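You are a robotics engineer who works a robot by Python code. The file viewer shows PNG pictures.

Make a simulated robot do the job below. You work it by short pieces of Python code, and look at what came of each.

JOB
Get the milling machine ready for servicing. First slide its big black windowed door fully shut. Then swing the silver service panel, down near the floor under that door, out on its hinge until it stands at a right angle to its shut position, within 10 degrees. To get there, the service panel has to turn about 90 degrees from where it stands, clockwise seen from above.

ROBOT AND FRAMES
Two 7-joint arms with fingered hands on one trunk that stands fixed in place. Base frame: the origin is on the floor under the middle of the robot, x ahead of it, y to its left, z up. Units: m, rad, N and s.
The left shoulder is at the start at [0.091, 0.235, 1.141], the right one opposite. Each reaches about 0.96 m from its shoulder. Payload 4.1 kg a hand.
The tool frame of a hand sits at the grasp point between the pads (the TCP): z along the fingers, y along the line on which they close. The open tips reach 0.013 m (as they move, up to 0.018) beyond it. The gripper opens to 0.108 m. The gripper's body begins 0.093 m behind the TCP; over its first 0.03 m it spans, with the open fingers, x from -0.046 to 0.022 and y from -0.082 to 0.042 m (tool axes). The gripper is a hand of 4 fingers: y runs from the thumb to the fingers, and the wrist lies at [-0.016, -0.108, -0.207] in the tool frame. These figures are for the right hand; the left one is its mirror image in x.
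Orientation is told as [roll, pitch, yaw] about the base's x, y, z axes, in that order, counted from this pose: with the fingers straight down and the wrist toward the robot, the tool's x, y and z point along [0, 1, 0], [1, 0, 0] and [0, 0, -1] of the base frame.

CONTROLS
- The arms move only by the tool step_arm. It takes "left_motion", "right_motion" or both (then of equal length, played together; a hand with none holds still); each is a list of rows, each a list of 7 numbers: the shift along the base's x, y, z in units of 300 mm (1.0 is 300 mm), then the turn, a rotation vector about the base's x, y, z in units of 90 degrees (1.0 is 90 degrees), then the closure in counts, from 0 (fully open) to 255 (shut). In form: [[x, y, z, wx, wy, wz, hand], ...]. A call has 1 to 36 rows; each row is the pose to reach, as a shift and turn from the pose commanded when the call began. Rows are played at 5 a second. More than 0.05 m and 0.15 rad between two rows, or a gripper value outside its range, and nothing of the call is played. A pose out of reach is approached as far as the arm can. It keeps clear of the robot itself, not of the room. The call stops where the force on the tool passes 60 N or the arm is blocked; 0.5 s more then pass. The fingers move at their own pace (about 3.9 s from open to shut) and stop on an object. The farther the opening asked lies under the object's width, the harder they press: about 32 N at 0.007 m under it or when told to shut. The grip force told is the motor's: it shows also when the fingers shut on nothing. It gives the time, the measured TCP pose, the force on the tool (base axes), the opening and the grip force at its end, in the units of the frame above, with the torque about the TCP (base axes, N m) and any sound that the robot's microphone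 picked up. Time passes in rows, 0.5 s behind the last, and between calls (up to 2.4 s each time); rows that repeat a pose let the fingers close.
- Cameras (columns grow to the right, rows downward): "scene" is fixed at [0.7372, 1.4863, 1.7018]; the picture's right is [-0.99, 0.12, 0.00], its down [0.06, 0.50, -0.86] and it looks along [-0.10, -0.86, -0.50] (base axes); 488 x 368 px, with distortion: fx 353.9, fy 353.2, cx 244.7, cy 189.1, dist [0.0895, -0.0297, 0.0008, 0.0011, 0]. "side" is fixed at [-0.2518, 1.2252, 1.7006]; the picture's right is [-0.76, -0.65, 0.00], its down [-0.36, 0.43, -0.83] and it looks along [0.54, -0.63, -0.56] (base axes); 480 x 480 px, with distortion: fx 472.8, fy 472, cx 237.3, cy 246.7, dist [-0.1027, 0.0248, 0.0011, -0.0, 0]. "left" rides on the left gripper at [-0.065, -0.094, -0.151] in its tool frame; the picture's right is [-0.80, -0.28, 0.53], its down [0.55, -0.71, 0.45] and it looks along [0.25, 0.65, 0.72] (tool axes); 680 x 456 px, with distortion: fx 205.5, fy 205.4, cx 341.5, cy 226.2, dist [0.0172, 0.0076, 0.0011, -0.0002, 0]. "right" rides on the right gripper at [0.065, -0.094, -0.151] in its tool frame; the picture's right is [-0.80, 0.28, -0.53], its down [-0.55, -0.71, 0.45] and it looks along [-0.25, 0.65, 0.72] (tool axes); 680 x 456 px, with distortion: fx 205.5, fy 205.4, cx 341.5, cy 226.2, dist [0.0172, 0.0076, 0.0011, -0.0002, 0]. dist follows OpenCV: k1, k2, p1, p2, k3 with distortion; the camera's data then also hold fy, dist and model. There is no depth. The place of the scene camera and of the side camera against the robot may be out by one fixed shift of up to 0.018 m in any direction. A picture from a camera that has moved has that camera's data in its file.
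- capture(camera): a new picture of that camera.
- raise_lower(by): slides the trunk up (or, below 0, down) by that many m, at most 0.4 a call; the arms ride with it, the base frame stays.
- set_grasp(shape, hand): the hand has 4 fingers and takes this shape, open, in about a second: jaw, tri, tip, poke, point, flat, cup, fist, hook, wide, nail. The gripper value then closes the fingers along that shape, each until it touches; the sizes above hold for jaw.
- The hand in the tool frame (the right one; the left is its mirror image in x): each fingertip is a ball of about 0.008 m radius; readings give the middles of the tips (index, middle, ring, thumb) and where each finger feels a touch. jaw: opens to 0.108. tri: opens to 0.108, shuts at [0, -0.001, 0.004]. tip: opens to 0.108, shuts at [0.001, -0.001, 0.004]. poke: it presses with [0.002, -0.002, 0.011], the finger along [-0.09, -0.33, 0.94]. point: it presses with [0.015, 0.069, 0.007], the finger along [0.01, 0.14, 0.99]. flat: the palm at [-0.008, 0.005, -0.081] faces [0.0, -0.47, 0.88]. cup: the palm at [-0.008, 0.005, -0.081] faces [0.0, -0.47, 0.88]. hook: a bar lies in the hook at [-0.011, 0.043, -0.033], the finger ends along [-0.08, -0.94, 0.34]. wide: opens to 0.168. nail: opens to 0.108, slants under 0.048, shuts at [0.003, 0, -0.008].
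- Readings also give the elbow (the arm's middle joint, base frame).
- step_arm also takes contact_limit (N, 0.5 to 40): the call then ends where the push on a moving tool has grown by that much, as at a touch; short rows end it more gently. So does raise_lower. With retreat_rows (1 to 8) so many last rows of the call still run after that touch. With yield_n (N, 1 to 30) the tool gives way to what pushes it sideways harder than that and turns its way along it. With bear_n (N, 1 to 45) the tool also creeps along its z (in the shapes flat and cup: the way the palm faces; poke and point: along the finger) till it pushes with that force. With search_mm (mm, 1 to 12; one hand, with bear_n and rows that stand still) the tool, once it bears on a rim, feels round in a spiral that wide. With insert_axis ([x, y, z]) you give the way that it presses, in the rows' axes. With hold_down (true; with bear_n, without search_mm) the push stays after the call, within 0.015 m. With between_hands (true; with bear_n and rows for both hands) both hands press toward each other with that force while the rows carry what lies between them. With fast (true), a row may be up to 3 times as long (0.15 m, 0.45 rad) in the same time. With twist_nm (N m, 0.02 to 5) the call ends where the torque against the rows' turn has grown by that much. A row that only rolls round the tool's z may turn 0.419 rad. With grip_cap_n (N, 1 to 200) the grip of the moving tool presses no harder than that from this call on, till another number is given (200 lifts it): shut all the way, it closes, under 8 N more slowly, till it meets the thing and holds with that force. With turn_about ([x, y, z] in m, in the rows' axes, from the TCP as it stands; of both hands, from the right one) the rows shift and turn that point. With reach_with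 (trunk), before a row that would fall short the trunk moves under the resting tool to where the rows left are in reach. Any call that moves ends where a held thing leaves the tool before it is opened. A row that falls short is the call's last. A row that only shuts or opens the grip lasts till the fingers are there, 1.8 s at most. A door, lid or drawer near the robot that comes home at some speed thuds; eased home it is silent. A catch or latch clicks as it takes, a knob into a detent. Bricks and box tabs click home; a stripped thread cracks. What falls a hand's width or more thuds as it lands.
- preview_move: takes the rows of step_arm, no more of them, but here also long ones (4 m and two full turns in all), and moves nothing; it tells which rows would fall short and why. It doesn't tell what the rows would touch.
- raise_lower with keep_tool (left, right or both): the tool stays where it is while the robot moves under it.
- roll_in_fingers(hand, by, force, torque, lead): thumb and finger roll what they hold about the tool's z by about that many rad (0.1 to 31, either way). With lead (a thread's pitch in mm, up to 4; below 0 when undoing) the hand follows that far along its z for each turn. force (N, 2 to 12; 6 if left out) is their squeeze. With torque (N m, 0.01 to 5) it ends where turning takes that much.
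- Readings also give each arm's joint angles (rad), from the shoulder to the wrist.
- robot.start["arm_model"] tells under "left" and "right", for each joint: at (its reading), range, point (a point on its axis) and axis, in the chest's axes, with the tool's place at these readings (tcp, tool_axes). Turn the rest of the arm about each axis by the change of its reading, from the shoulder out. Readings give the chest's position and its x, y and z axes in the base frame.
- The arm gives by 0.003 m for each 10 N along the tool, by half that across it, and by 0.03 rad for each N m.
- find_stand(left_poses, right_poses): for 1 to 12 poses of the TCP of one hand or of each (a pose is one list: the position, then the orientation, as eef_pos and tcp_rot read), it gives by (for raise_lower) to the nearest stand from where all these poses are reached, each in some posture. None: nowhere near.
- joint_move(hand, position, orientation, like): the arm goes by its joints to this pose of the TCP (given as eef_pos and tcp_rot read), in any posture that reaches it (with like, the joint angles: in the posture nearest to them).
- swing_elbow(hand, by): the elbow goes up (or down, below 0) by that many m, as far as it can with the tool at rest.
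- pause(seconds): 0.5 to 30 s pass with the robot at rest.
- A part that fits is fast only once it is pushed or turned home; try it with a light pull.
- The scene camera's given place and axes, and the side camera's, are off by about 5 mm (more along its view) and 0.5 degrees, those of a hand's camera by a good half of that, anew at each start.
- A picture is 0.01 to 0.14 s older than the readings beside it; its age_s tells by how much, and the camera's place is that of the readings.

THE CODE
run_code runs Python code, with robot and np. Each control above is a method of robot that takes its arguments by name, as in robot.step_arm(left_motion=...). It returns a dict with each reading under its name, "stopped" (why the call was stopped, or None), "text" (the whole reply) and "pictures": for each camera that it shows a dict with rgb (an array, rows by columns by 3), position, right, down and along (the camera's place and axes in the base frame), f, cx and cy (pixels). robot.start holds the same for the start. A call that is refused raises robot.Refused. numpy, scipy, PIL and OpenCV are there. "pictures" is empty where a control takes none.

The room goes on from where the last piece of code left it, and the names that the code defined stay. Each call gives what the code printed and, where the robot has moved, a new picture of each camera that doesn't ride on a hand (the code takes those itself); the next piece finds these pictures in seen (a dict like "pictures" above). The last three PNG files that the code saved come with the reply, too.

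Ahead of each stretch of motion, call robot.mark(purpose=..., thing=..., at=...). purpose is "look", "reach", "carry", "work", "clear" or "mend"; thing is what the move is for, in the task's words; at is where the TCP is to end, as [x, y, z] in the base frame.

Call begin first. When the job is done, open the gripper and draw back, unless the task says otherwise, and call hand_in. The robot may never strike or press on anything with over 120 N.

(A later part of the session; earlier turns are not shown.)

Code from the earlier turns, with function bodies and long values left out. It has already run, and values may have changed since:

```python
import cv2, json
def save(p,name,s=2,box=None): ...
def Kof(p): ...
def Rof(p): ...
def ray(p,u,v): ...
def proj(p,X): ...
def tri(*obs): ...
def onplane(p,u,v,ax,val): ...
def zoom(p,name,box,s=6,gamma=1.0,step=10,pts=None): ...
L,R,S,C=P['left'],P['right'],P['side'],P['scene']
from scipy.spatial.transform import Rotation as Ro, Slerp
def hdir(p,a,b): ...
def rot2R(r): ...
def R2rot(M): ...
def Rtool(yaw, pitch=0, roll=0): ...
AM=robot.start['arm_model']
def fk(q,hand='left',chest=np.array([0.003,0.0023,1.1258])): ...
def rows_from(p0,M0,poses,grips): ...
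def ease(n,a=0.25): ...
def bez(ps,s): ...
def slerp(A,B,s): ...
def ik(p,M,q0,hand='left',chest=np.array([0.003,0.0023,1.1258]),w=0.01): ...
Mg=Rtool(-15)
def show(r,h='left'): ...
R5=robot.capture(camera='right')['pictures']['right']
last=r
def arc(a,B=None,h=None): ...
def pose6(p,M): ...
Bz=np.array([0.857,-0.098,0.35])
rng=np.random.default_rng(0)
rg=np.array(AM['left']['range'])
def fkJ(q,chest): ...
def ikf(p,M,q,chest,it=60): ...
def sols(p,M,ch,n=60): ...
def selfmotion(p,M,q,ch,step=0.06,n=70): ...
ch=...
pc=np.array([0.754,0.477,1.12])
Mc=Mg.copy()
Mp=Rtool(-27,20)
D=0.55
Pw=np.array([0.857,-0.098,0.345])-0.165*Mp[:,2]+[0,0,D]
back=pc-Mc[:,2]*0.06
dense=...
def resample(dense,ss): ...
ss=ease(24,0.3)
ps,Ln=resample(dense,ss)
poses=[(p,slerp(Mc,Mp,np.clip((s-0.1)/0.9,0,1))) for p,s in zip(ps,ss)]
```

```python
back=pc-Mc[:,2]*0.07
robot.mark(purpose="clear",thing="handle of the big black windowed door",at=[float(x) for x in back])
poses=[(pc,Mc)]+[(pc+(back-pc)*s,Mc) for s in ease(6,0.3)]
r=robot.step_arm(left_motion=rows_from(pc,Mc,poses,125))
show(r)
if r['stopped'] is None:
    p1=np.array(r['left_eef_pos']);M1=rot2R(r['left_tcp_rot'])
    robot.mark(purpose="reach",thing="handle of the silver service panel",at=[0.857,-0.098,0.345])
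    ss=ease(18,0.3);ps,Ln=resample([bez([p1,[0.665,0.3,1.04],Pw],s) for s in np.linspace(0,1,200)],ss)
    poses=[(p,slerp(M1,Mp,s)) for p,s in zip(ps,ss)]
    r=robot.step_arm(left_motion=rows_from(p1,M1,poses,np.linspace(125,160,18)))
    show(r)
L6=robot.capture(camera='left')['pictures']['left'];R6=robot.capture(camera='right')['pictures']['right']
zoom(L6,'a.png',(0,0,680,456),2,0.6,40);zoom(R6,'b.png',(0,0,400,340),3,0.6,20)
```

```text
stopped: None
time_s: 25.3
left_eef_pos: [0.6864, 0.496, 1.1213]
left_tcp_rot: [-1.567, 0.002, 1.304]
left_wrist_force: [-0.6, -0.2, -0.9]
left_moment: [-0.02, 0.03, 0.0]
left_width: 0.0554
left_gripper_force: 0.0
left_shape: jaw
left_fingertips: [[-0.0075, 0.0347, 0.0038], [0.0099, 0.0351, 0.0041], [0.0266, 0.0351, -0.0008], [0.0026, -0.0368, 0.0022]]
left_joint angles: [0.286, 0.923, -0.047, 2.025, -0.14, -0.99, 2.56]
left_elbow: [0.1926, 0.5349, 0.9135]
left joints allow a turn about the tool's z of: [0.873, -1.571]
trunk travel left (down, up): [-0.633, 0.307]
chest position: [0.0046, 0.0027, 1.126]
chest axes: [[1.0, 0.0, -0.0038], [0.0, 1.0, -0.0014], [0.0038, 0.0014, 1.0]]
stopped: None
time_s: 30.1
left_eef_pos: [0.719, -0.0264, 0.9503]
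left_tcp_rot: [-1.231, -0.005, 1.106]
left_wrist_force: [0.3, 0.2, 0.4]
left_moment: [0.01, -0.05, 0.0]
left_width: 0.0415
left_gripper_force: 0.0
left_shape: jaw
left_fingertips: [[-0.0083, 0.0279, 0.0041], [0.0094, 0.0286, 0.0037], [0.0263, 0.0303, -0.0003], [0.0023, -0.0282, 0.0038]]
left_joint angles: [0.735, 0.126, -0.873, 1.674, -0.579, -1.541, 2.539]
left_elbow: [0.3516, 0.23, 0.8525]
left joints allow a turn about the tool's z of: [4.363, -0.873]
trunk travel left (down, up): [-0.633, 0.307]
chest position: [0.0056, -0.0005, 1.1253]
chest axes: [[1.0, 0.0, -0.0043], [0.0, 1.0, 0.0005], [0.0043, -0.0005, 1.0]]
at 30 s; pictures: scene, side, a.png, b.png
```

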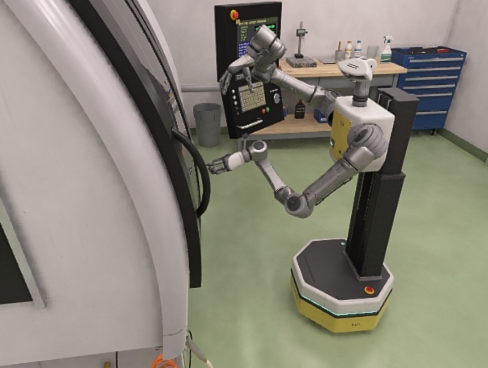

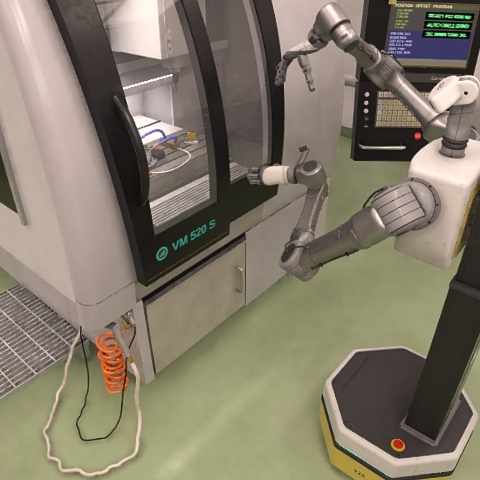

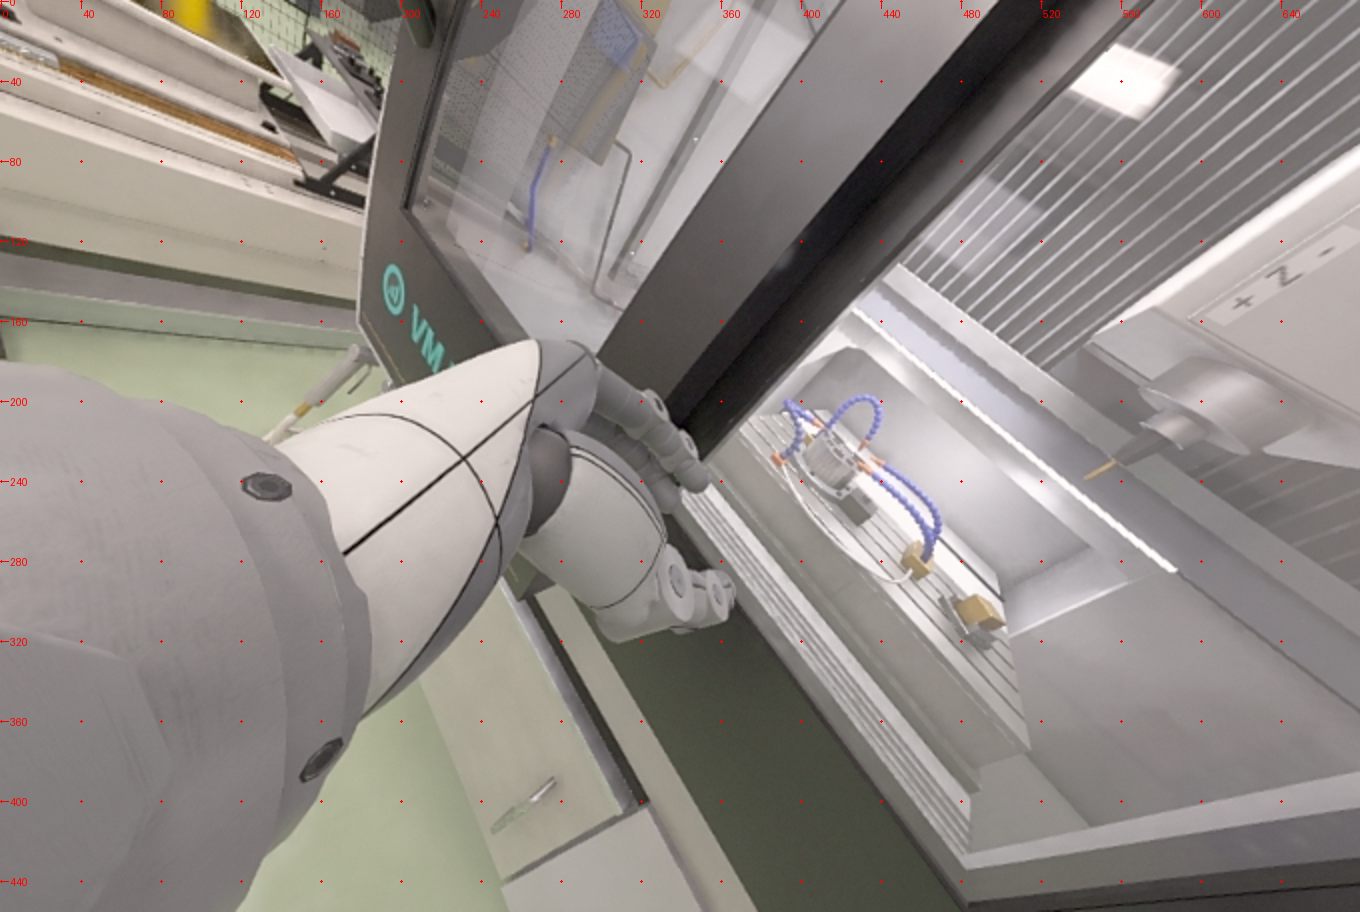

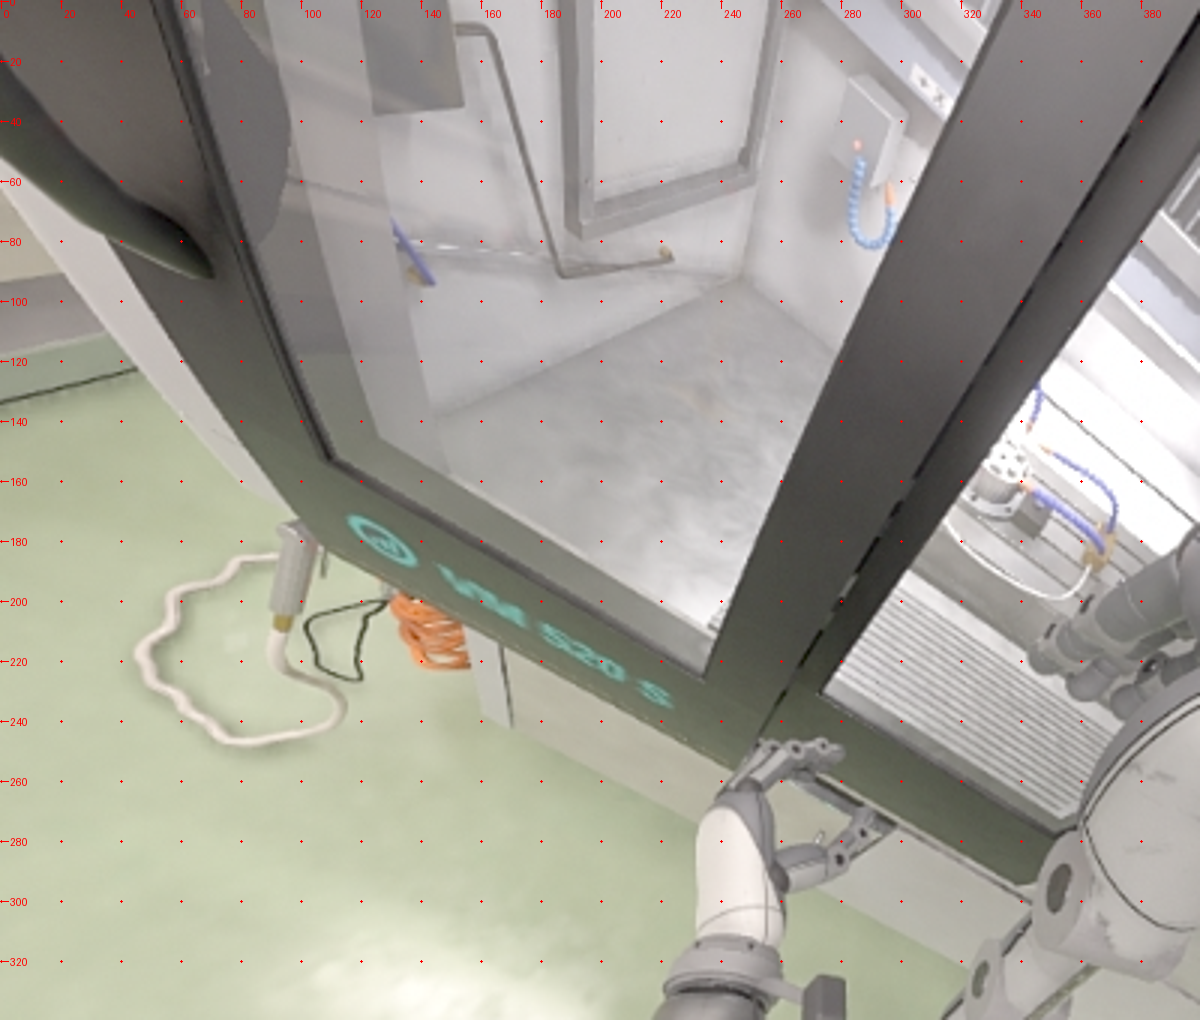

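```python
r=robot.raise_lower(by=-0.38)
print(r['text'])
L7=robot.capture(camera='left')['pictures']['left'];R7=robot.capture(camera='right')['pictures']['right']
zoom(L7,'a.png',(0,0,680,456),2,0.8,40);zoom(R7,'b.png',(0,0,400,340),3,0.8,20)
```

```text
time_s: 35.2
left_eef_pos: [0.7187, -0.0277, 0.5707]
left_tcp_rot: [-1.226, -0.004, 1.105]
left_wrist_force: [-0.3, -0.9, -0.4]
left_moment: [0.0, 0.01, 0.02]
left_width: 0.0415
left_gripper_force: 0.0
left_shape: jaw
left_fingertips: [[-0.0083, 0.0279, 0.0041], [0.0094, 0.0286, 0.0037], [0.0263, 0.0303, -0.0003], [0.0023, -0.0282, 0.0038]]
left_joint angles: [0.737, 0.127, -0.874, 1.672, -0.576, -1.541, 2.541]
left_elbow: [0.3517, 0.2279, 0.4729]
right_eef_pos: [0.5904, -0.0368, 0.906]
right_tcp_rot: [0.001, 0.003, -0.001]
right_wrist_force: [-0.6, -0.3, 0.2]
right_moment: [0.0, -0.03, -0.01]
right_width: 0.108
right_gripper_force: 0.1
right_shape: jaw
right_fingertips: [[0.0081, 0.0613, 0.0042], [-0.0097, 0.0625, 0.0045], [-0.0281, 0.0623, 0.0002], [-0.0072, -0.0614, 0.0019]]
right_joint angles: [1.854, 0.756, -0.84, 1.808, 1.415, -1.948, 1.375]
right_elbow: [0.4227, -0.3357, 0.9318]
trunk travel left (down, up): [-0.253, 0.687]
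chest position: [0.0027, 0.0004, 0.7458]
chest axes: [[1.0, 0.0, -0.0043], [0.0, 1.0, 0.0005], [0.0043, -0.0005, 1.0]]
at 35 s; pictures: scene, side, a.png, b.png
```

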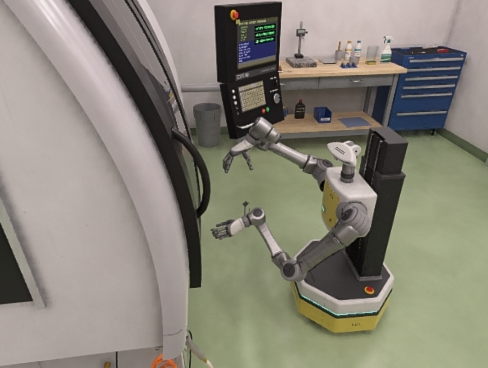

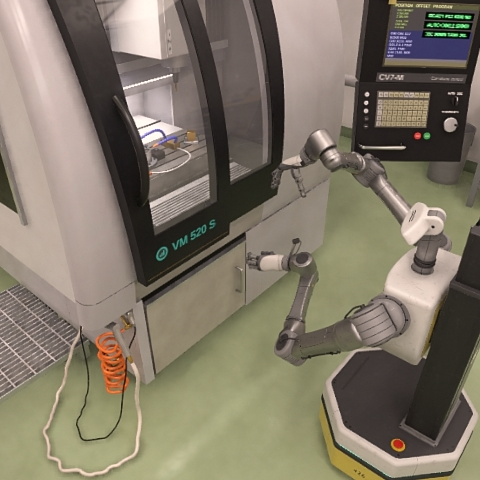

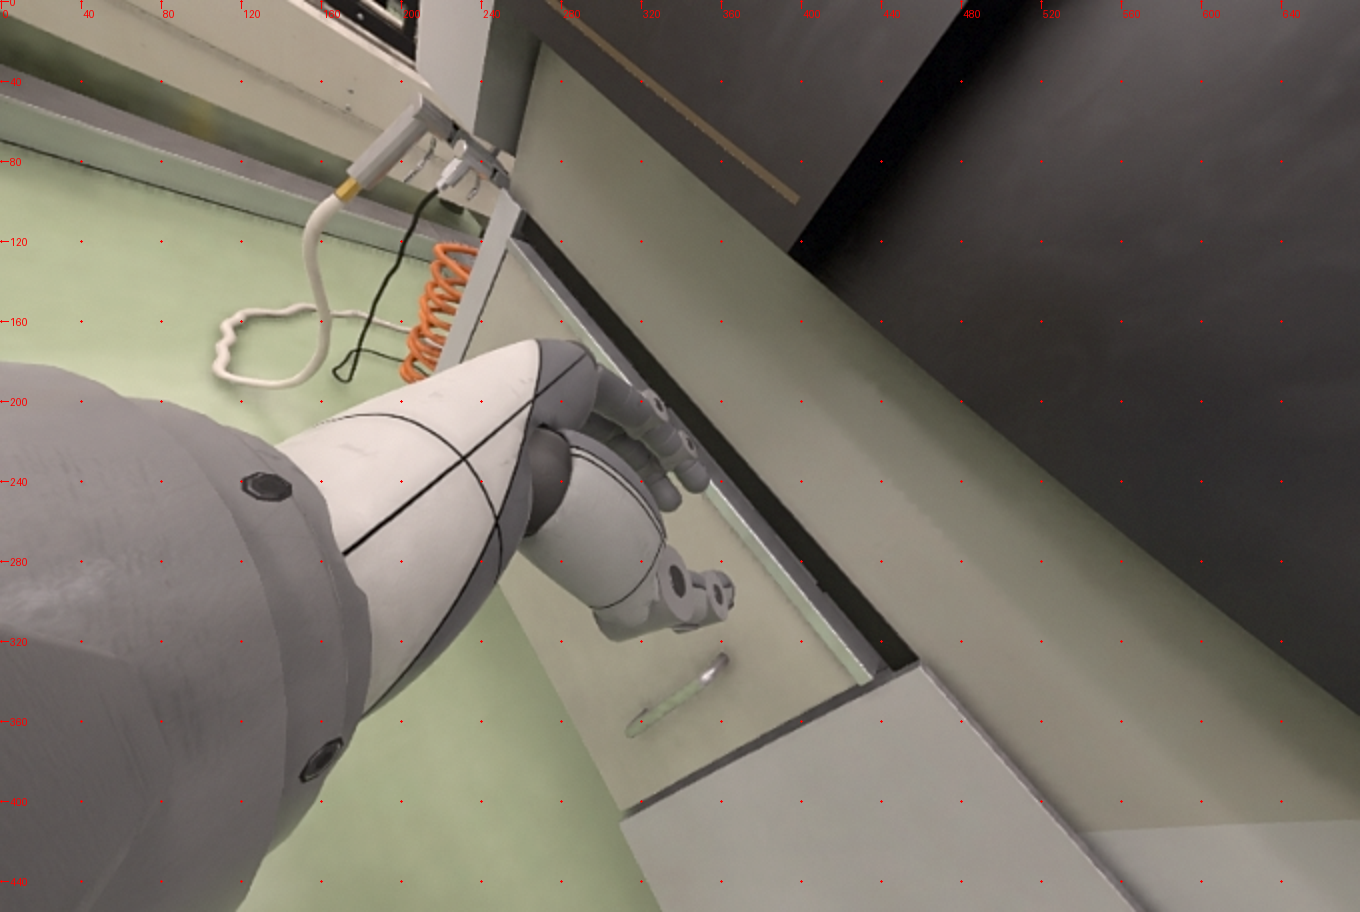

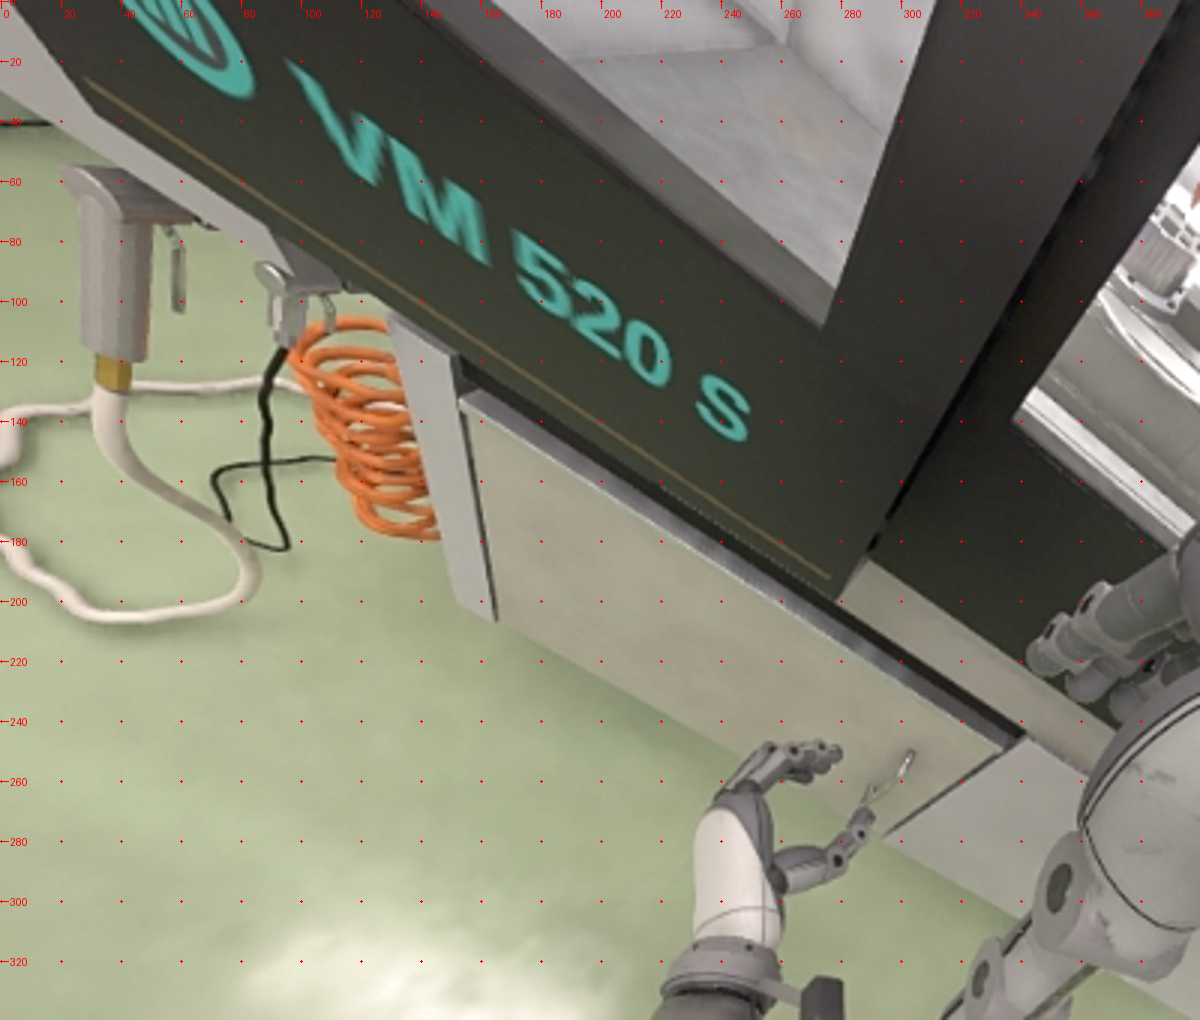

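```python
r=robot.raise_lower(by=-0.17)
show(r)
L8=robot.capture(camera='left')['pictures']['left'];R8=robot.capture(camera='right')['pictures']['right']
pts=[[0.857,-0.098,z] for z in (0.27,0.3,0.335,0.37,0.4)]
zoom(L8,'a.png',(0,0,680,456),2,0.8,40,pts=pts);zoom(R8,'b.png',(0,0,400,340),3,0.8,20);zoom(L7,'c.png',(300,300,460,420),7,1,10,pts=pts)
```

```text
stopped: None
time_s: 37.9
left_eef_pos: [0.7191, -0.0273, 0.4013]
left_tcp_rot: [-1.226, -0.004, 1.105]
left_wrist_force: [0.1, -0.3, -0.3]
left_moment: [0.0, -0.03, 0.02]
left_width: 0.0415
left_gripper_force: 0.2
left_shape: jaw
left_fingertips: [[-0.0083, 0.0279, 0.0041], [0.0094, 0.0286, 0.0037], [0.0263, 0.0303, -0.0003], [0.0023, -0.0282, 0.0038]]
left_joint angles: [0.738, 0.127, -0.871, 1.669, -0.576, -1.539, 2.539]
left_elbow: [0.3512, 0.2312, 0.307]
trunk travel left (down, up): [-0.083, 0.857]
chest position: [0.0016, 0.0004, 0.5764]
chest axes: [[1.0, 0.0, -0.0042], [0.0, 1.0, 0.0004], [0.0042, -0.0004, 1.0]]
at 38 s; pictures: scene, side, a.png, b.png, c.png
```

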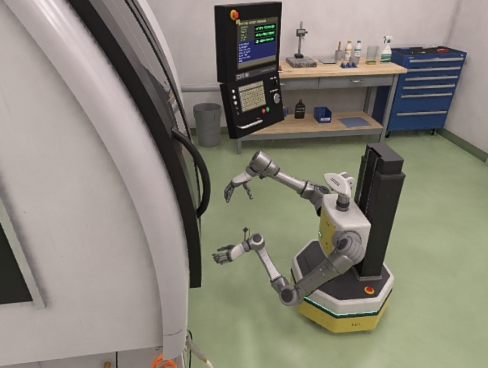

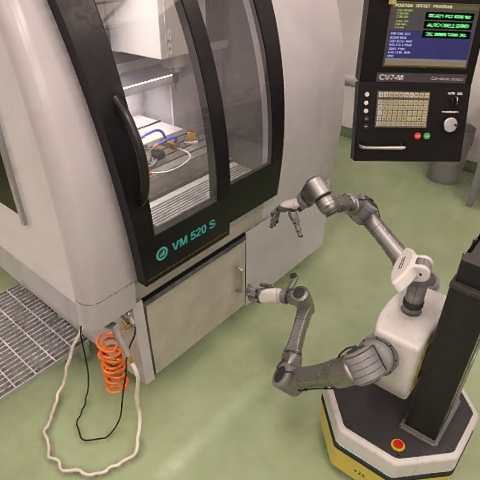

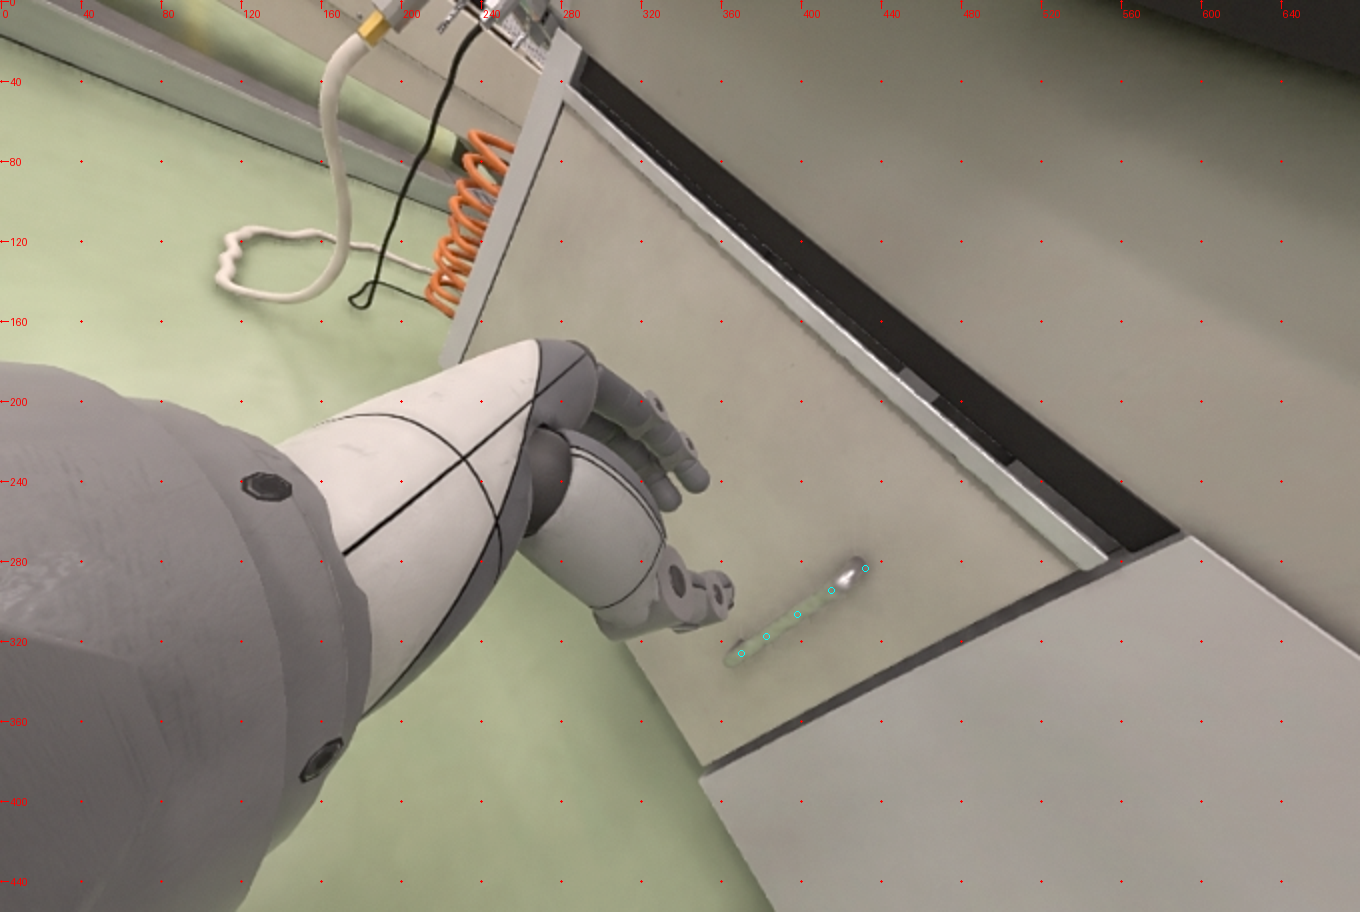

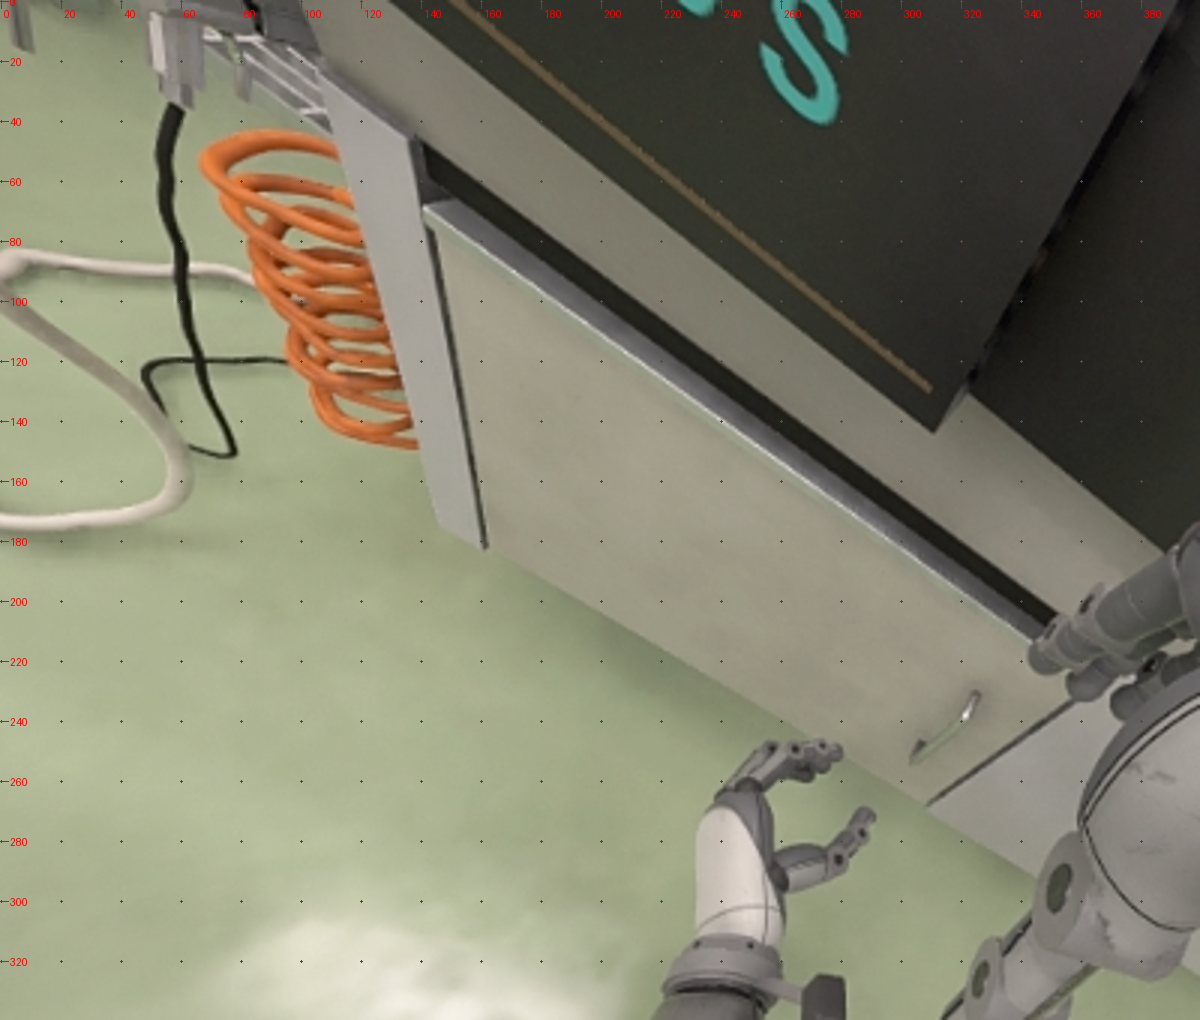

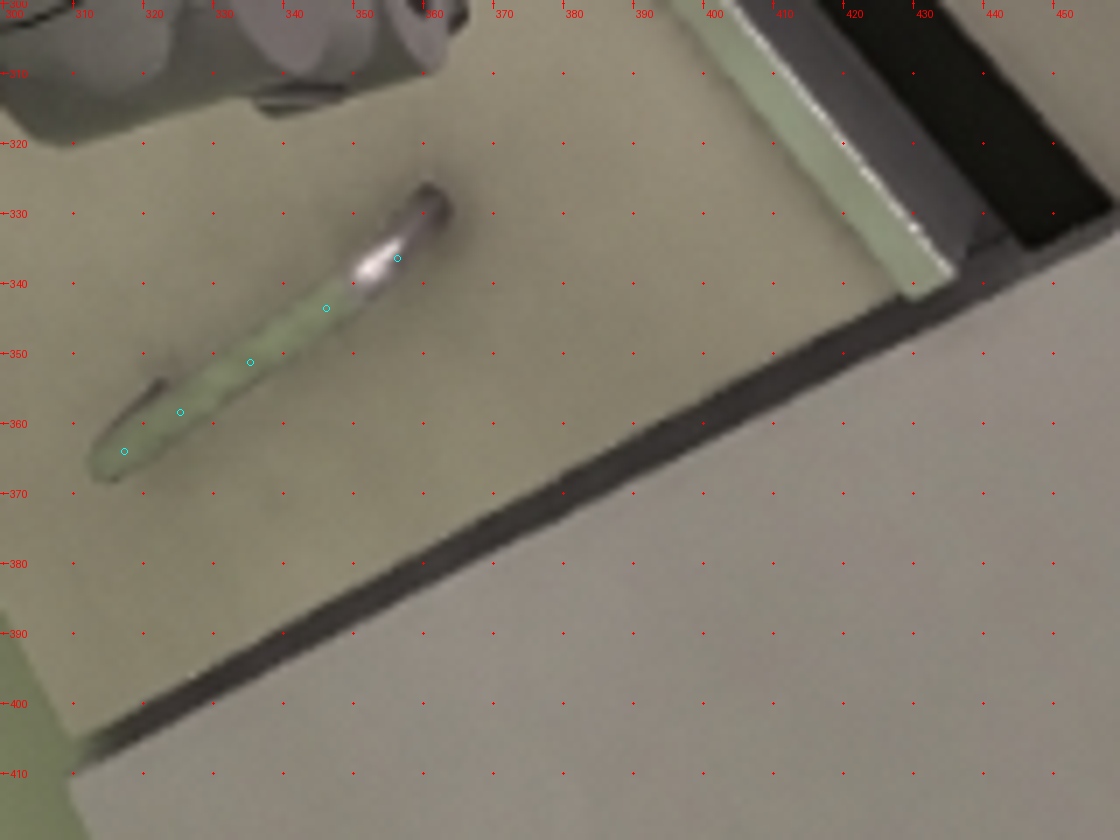

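```python
zoom(L8,'a.png',(340,260,460,400),8,1,10);zoom(R8,'b.png',(285,215,345,275),14,1,10);zoom(L6,'c.png',(230,370,330,450),10,1,10)
print(L8['position'],L7['position'],L6['position'],R8['position'])
```

```text
[ 0.5689 -0.0566  0.5139] [ 0.5683 -0.0567  0.682 ] [ 0.5674 -0.0572  1.0607] [0.4965 0.0295 0.8881]
at 38 s; pictures: a.png, b.png, c.png
```

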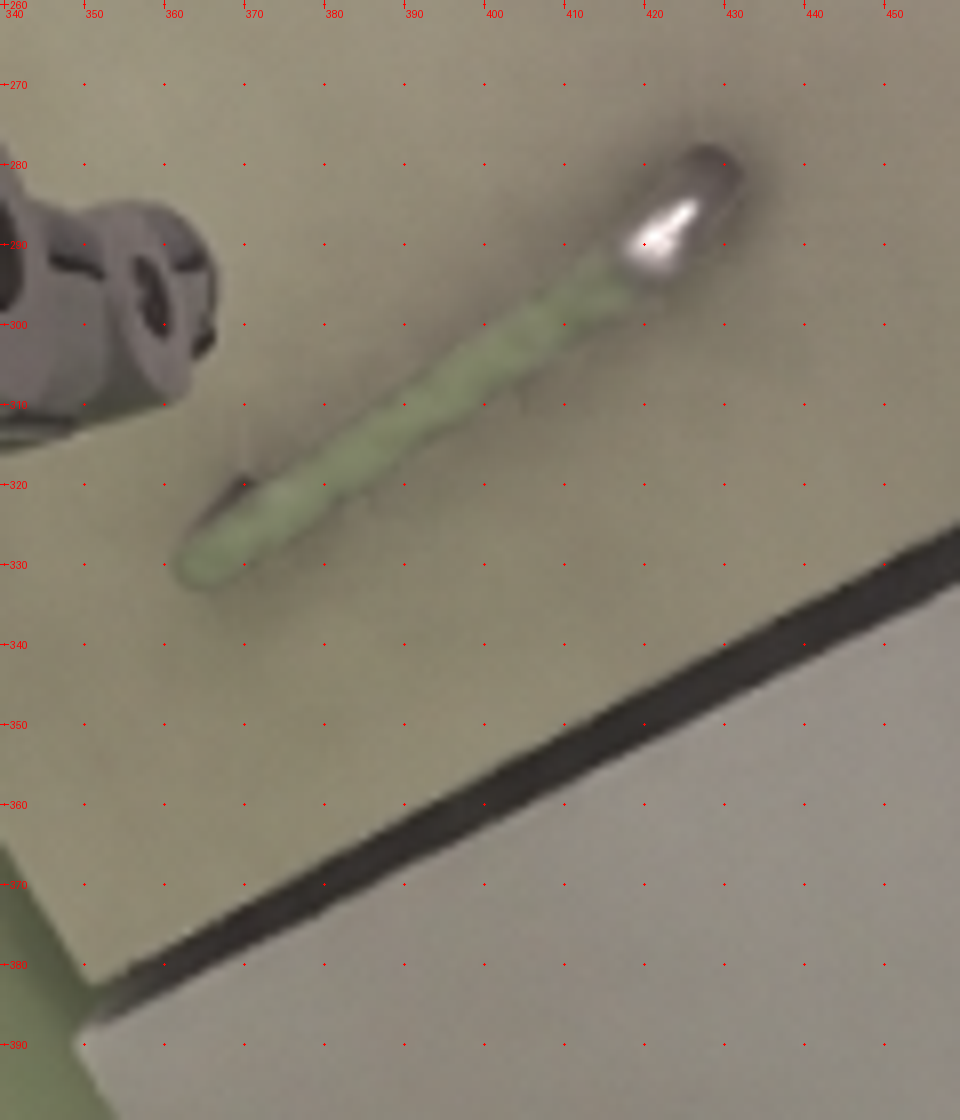

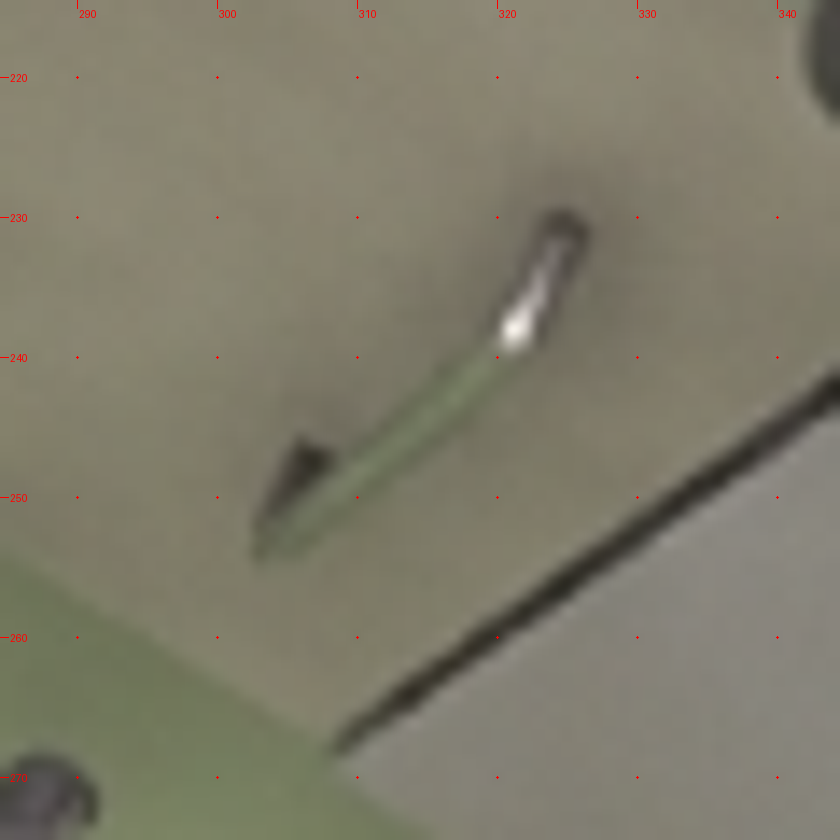

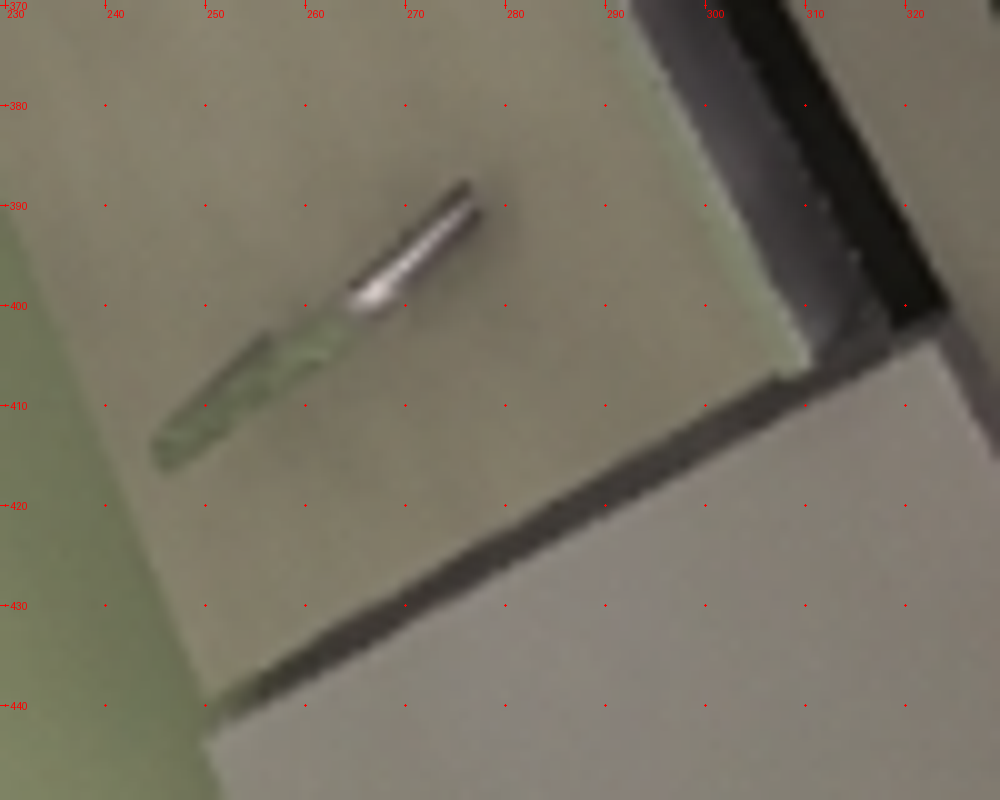

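```python
print('top corner',tri((L8,421,291),(L7,352,338.3),(L6,266,399.5),(R8,321.2,238.3),(L,524.6,207.5)))
print('top root',tri((L8,428.3,281.8),(L7,361,329),(L6,276.3,389.3),(R8,324.7,231.2),(L,517.7,202.3)))
print('bot corner',tri((L8,364.8,330),(L7,314.7,365.7),(L6,246.5,414.7),(R8,304,253.3),(L,521.7,221)))
print('L only',tri((L8,421,291),(L7,352,338.3),(L6,266,399.5)),tri((L8,364.8,330),(L7,314.7,365.7),(L6,246.5,414.7)),tri((L8,428.3,281.8),(L7,361,329),(L6,276.3,389.3)))
print('panel br',tri((L8,351,382.8),(L7,310.5,405),(L6,250,439.5)))
print('panel tr',tri((L8,554,278),(L7,436,338.5),(L6,310.5,406)))
print('panel tl',tri((L8,284,42.5),(L7,255.5,118.5),(R8,140.7,69),(R7,152.5,133)))
print('panel bl',tri((L8,230.5,180),(R8,162,182),(R7,165,206),(L,425.5,276)))
print('gun',tri((L7,173,94),(L8,186,14),(R7,37,124),(S,130,359)),tri((L7,210,48),(R7,23,58),(C,186,337)))
hinge=np.array([0.90,0.425,0]);Bz=np.array([0.861,-0.097,0.33])
p1=np.array(r['left_eef_pos']);M1=rot2R(r['left_tcp_rot'])
for rel0,rel1 in [(-27,-27),(-27,-15)]:
    def tp(a): 
        M=Rtool(-a+rel0+(rel1-rel0)*a/90,20); return (arc(a,Bz)+0.005*M[:,2],M)
    G2=tp(0)[0]
    poses=[(p1+(G2-p1)*s,slerp(M1,tp(0)[1],s)) for s in (0.25,0.5,0.75,1)]+[tp(a) for a in range(3,94,3)]
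    print(robot.preview_move(left_motion=rows_from(p1,M1,poses,160))['text'])
```

```text
top corner (array([ 0.8658, -0.0996,  0.3785]), [0.0019, 0.0022, 0.0013, 0.0014, 0.0022])
top root (array([ 0.898 , -0.0992,  0.3812]), [0.0003, 0.0013, 0.0019, 0.0037, 0.0029])
bot corner (array([ 0.8632, -0.0994,  0.2507]), [0.001, 0.0009, 0.0013, 0.0008, 0.0024])
L only (array([ 0.8683, -0.0987,  0.376 ]), [0.001, 0.0014, 0.0006]) (array([ 0.8621, -0.0988,  0.2514]), [0.0005, 0.0008, 0.0009]) (array([ 0.8985, -0.0981,  0.381 ]), [0.0008, 0.0001, 0.0007])
panel br (array([ 0.8991, -0.1685,  0.1065]), [0.0009, 0.0017, 0.0008])
panel tr (array([ 0.8931, -0.1684,  0.4988]), [0.0007, 0.0005, 0.0009])
panel tl (array([0.8949, 0.4273, 0.4972]), [0.0009, 0.002, 0.0015, 0.0003])
panel bl (array([0.893 , 0.4269, 0.1269]), [0.008, 0.01, 0.0026, 0.008])
gun (array([0.7947, 0.5906, 0.4216]), [0.0013, 0.0044, 0.0036, 0.0029]) (array([0.846 , 0.5958, 0.5561]), [0.0029, 0.0061, 0.0066])
every row is in reach
left fingertips at the last pose, as now bent (base frame): [[0.399, 0.467, 0.334], [0.402, 0.473, 0.317], [0.408, 0.48, 0.302], [0.353, 0.499, 0.325]]
every row is in reach
left fingertips at the last pose, as now bent (base frame): [[0.404, 0.472, 0.334], [0.406, 0.478, 0.317], [0.41, 0.487, 0.302], [0.352, 0.493, 0.325]]
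at 38 s; pictures: scene, side
```

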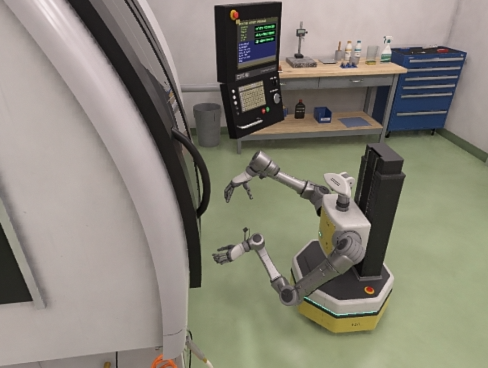

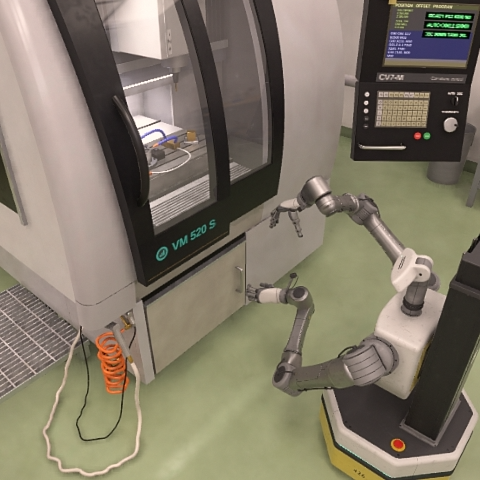

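```python
hinge=np.array([0.90,0.425,0]);Bz=np.array([0.863,-0.099,0.33])
Mp=Rtool(-25,20)
G2=Bz+0.005*Mp[:,2]
robot.mark(purpose="reach",thing="handle of the silver service panel",at=[float(x) for x in G2])
ss=ease(13,0.4)
poses=[(p1+(G2-p1)*s,slerp(M1,Mp,s)) for s in ss]
rows=rows_from(p1,M1,poses,np.linspace(160,176,13))
pv=robot.preview_move(left_motion=rows)['text'];print(pv)
if pv.startswith('every'):
    r=robot.step_arm(left_motion=rows);show(r)
L9=robot.capture(camera='left')['pictures']['left'];R9=robot.capture(camera='right')['pictures']['right']
pts=[[0.863,-0.099,z] for z in (0.25,0.3,0.33,0.36,0.38)]
zoom(L9,'a.png',(270,180,470,340),5,0.8,20,pts=pts);zoom(R9,'b.png',(270,205,350,285),12,0.8,10,pts=pts)
```

```text
every row is in reach
left fingertips at the last pose, as now bent (base frame): [[0.885, -0.079, 0.334], [0.879, -0.076, 0.317], [0.871, -0.071, 0.302], [0.857, -0.127, 0.325]]
stopped: None
time_s: 40.9
left_eef_pos: [0.8662, -0.1009, 0.3285]
left_tcp_rot: [-1.221, 0.002, 1.128]
left_wrist_force: [-0.8, -0.4, -0.8]
left_moment: [0.01, 0.03, -0.01]
left_width: 0.034
left_gripper_force: 0.0
left_shape: jaw
left_fingertips: [[-0.0088, 0.0238, 0.0049], [0.0097, 0.0239, 0.0037], [0.0275, 0.025, -0.0008], [0.0022, -0.025, 0.0028]]
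left_joint angles: [1.093, -0.045, -1.066, 0.749, -0.393, -1.14, 3.002]
left_elbow: [0.4091, 0.1312, 0.4008]
left joints allow a turn about the tool's z of: [3.491, -0.698]
trunk travel left (down, up): [-0.083, 0.857]
chest position: [0.0019, 0.0002, 0.5761]
chest axes: [[1.0, 0.0, -0.0048], [0.0, 1.0, 0.0009], [0.0048, -0.0009, 1.0]]
at 41 s; pictures: scene, side, a.png, b.png
```

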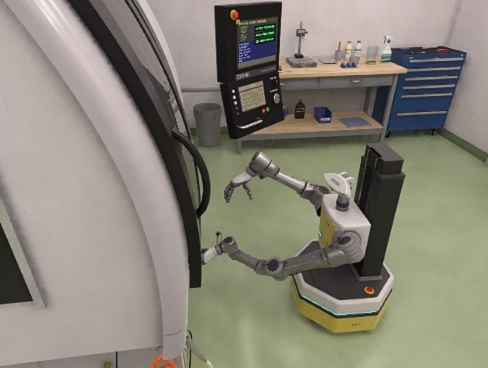

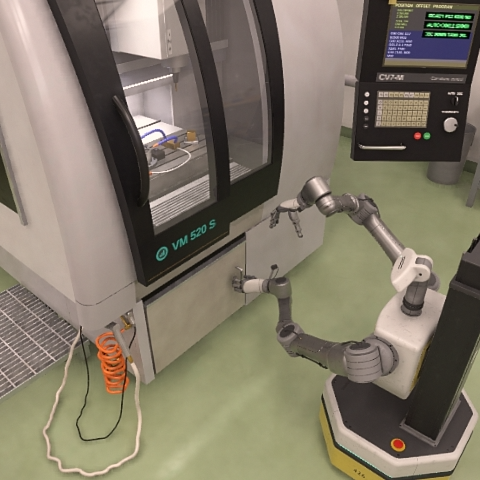

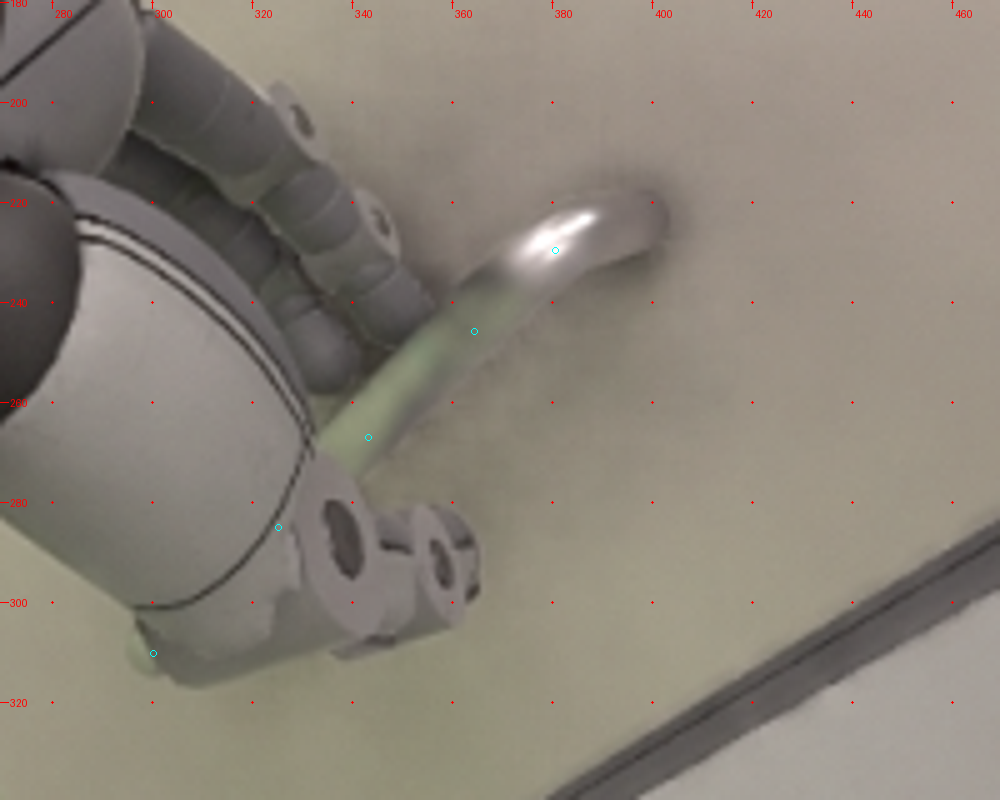

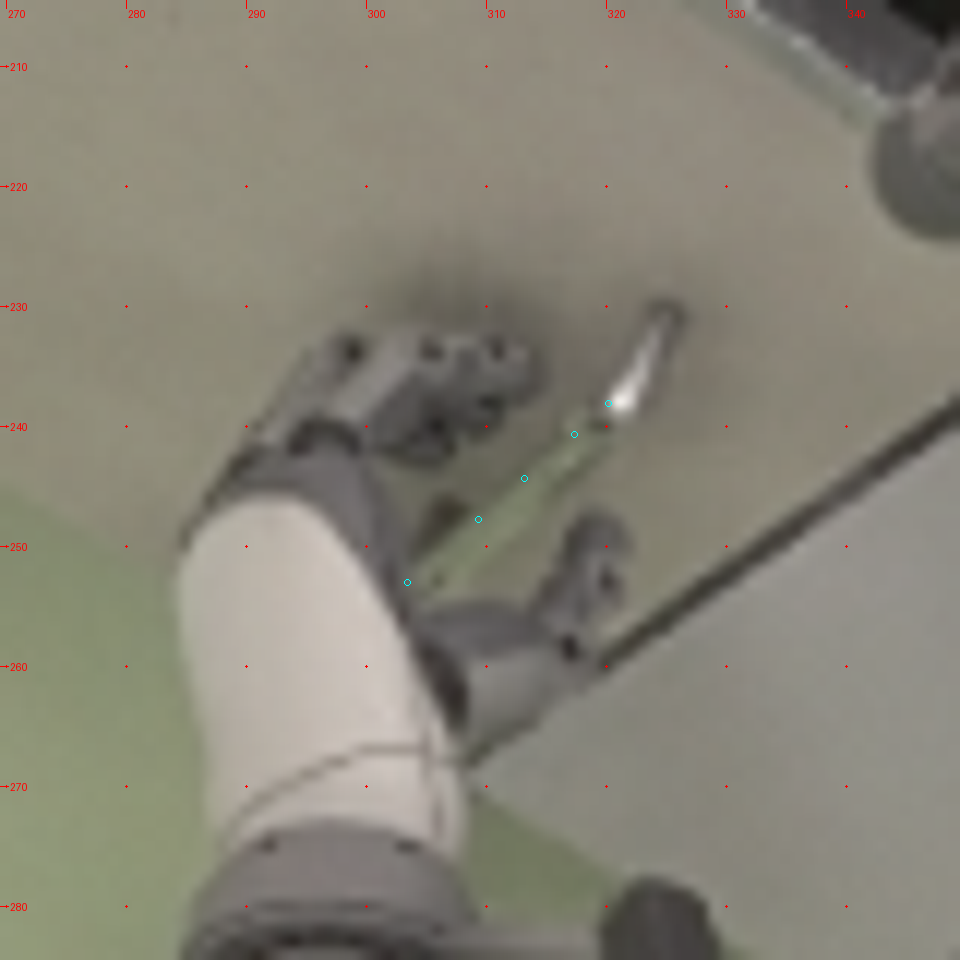

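```python
r=robot.step_arm(left_motion=[[0,0,0,0,0,0,255]]*2);show(r)
cmd=(G2.copy(),Mp.copy())
def tp(a):
    M=Rtool(-a-25,20); return (arc(a,G2),M)
print(robot.preview_move(left_motion=rows_from(*cmd,[tp(a) for a in np.arange(3,94,3)],255))['text'])
La=robot.capture(camera='left')['pictures']['left'];Ra=robot.capture(camera='right')['pictures']['right']
zoom(La,'a.png',(270,180,470,340),4,0.8,20);zoom(Ra,'b.png',(270,205,350,285),8,0.8,10)
```

```text
stopped: None
time_s: 43.2
left_eef_pos: [0.867, -0.1022, 0.3273]
left_tcp_rot: [-1.215, -0.008, 1.135]
left_wrist_force: [4.5, -5.5, 0.3]
left_mean force: [1.0, -0.98, -0.14]
left_moment: [0.27, -0.1, 0.03]
left_width: 0.0017
left_gripper_force: 32.2
left_shape: jaw
left_fingertips: [[-0.0068, 0.0009, 0.0023], [0.0087, 0.0041, 0.003], [0.0278, 0.0093, 0.0012], [-0.0014, -0.0078, 0.0011]]
left_touch: [[-0.0059, 0.0007, -0.0039], [0.0092, 0.0008, -0.0009], [0.0277, 0.0043, 0.0009], [-0.001, -0.0057, -0.0064]]
left_joint angles: [1.1, -0.056, -1.07, 0.726, -0.393, -1.14, 3.0]
left_elbow: [0.4068, 0.1266, 0.4035]
left joints allow a turn about the tool's z of: [3.491, -0.698]
trunk travel left (down, up): [-0.083, 0.857]
chest position: [0.0031, -0.001, 0.5761]
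chest axes: [[1.0, -0.0004, -0.0052], [0.0004, 1.0, 0.0012], [0.0052, -0.0012, 1.0]]
every row is in reach
left fingertips at the last pose, as now bent (base frame): [[0.375, 0.481, 0.334], [0.38, 0.483, 0.318], [0.388, 0.488, 0.301], [0.369, 0.488, 0.328]]
at 43 s; pictures: scene, side, a.png, b.png
```

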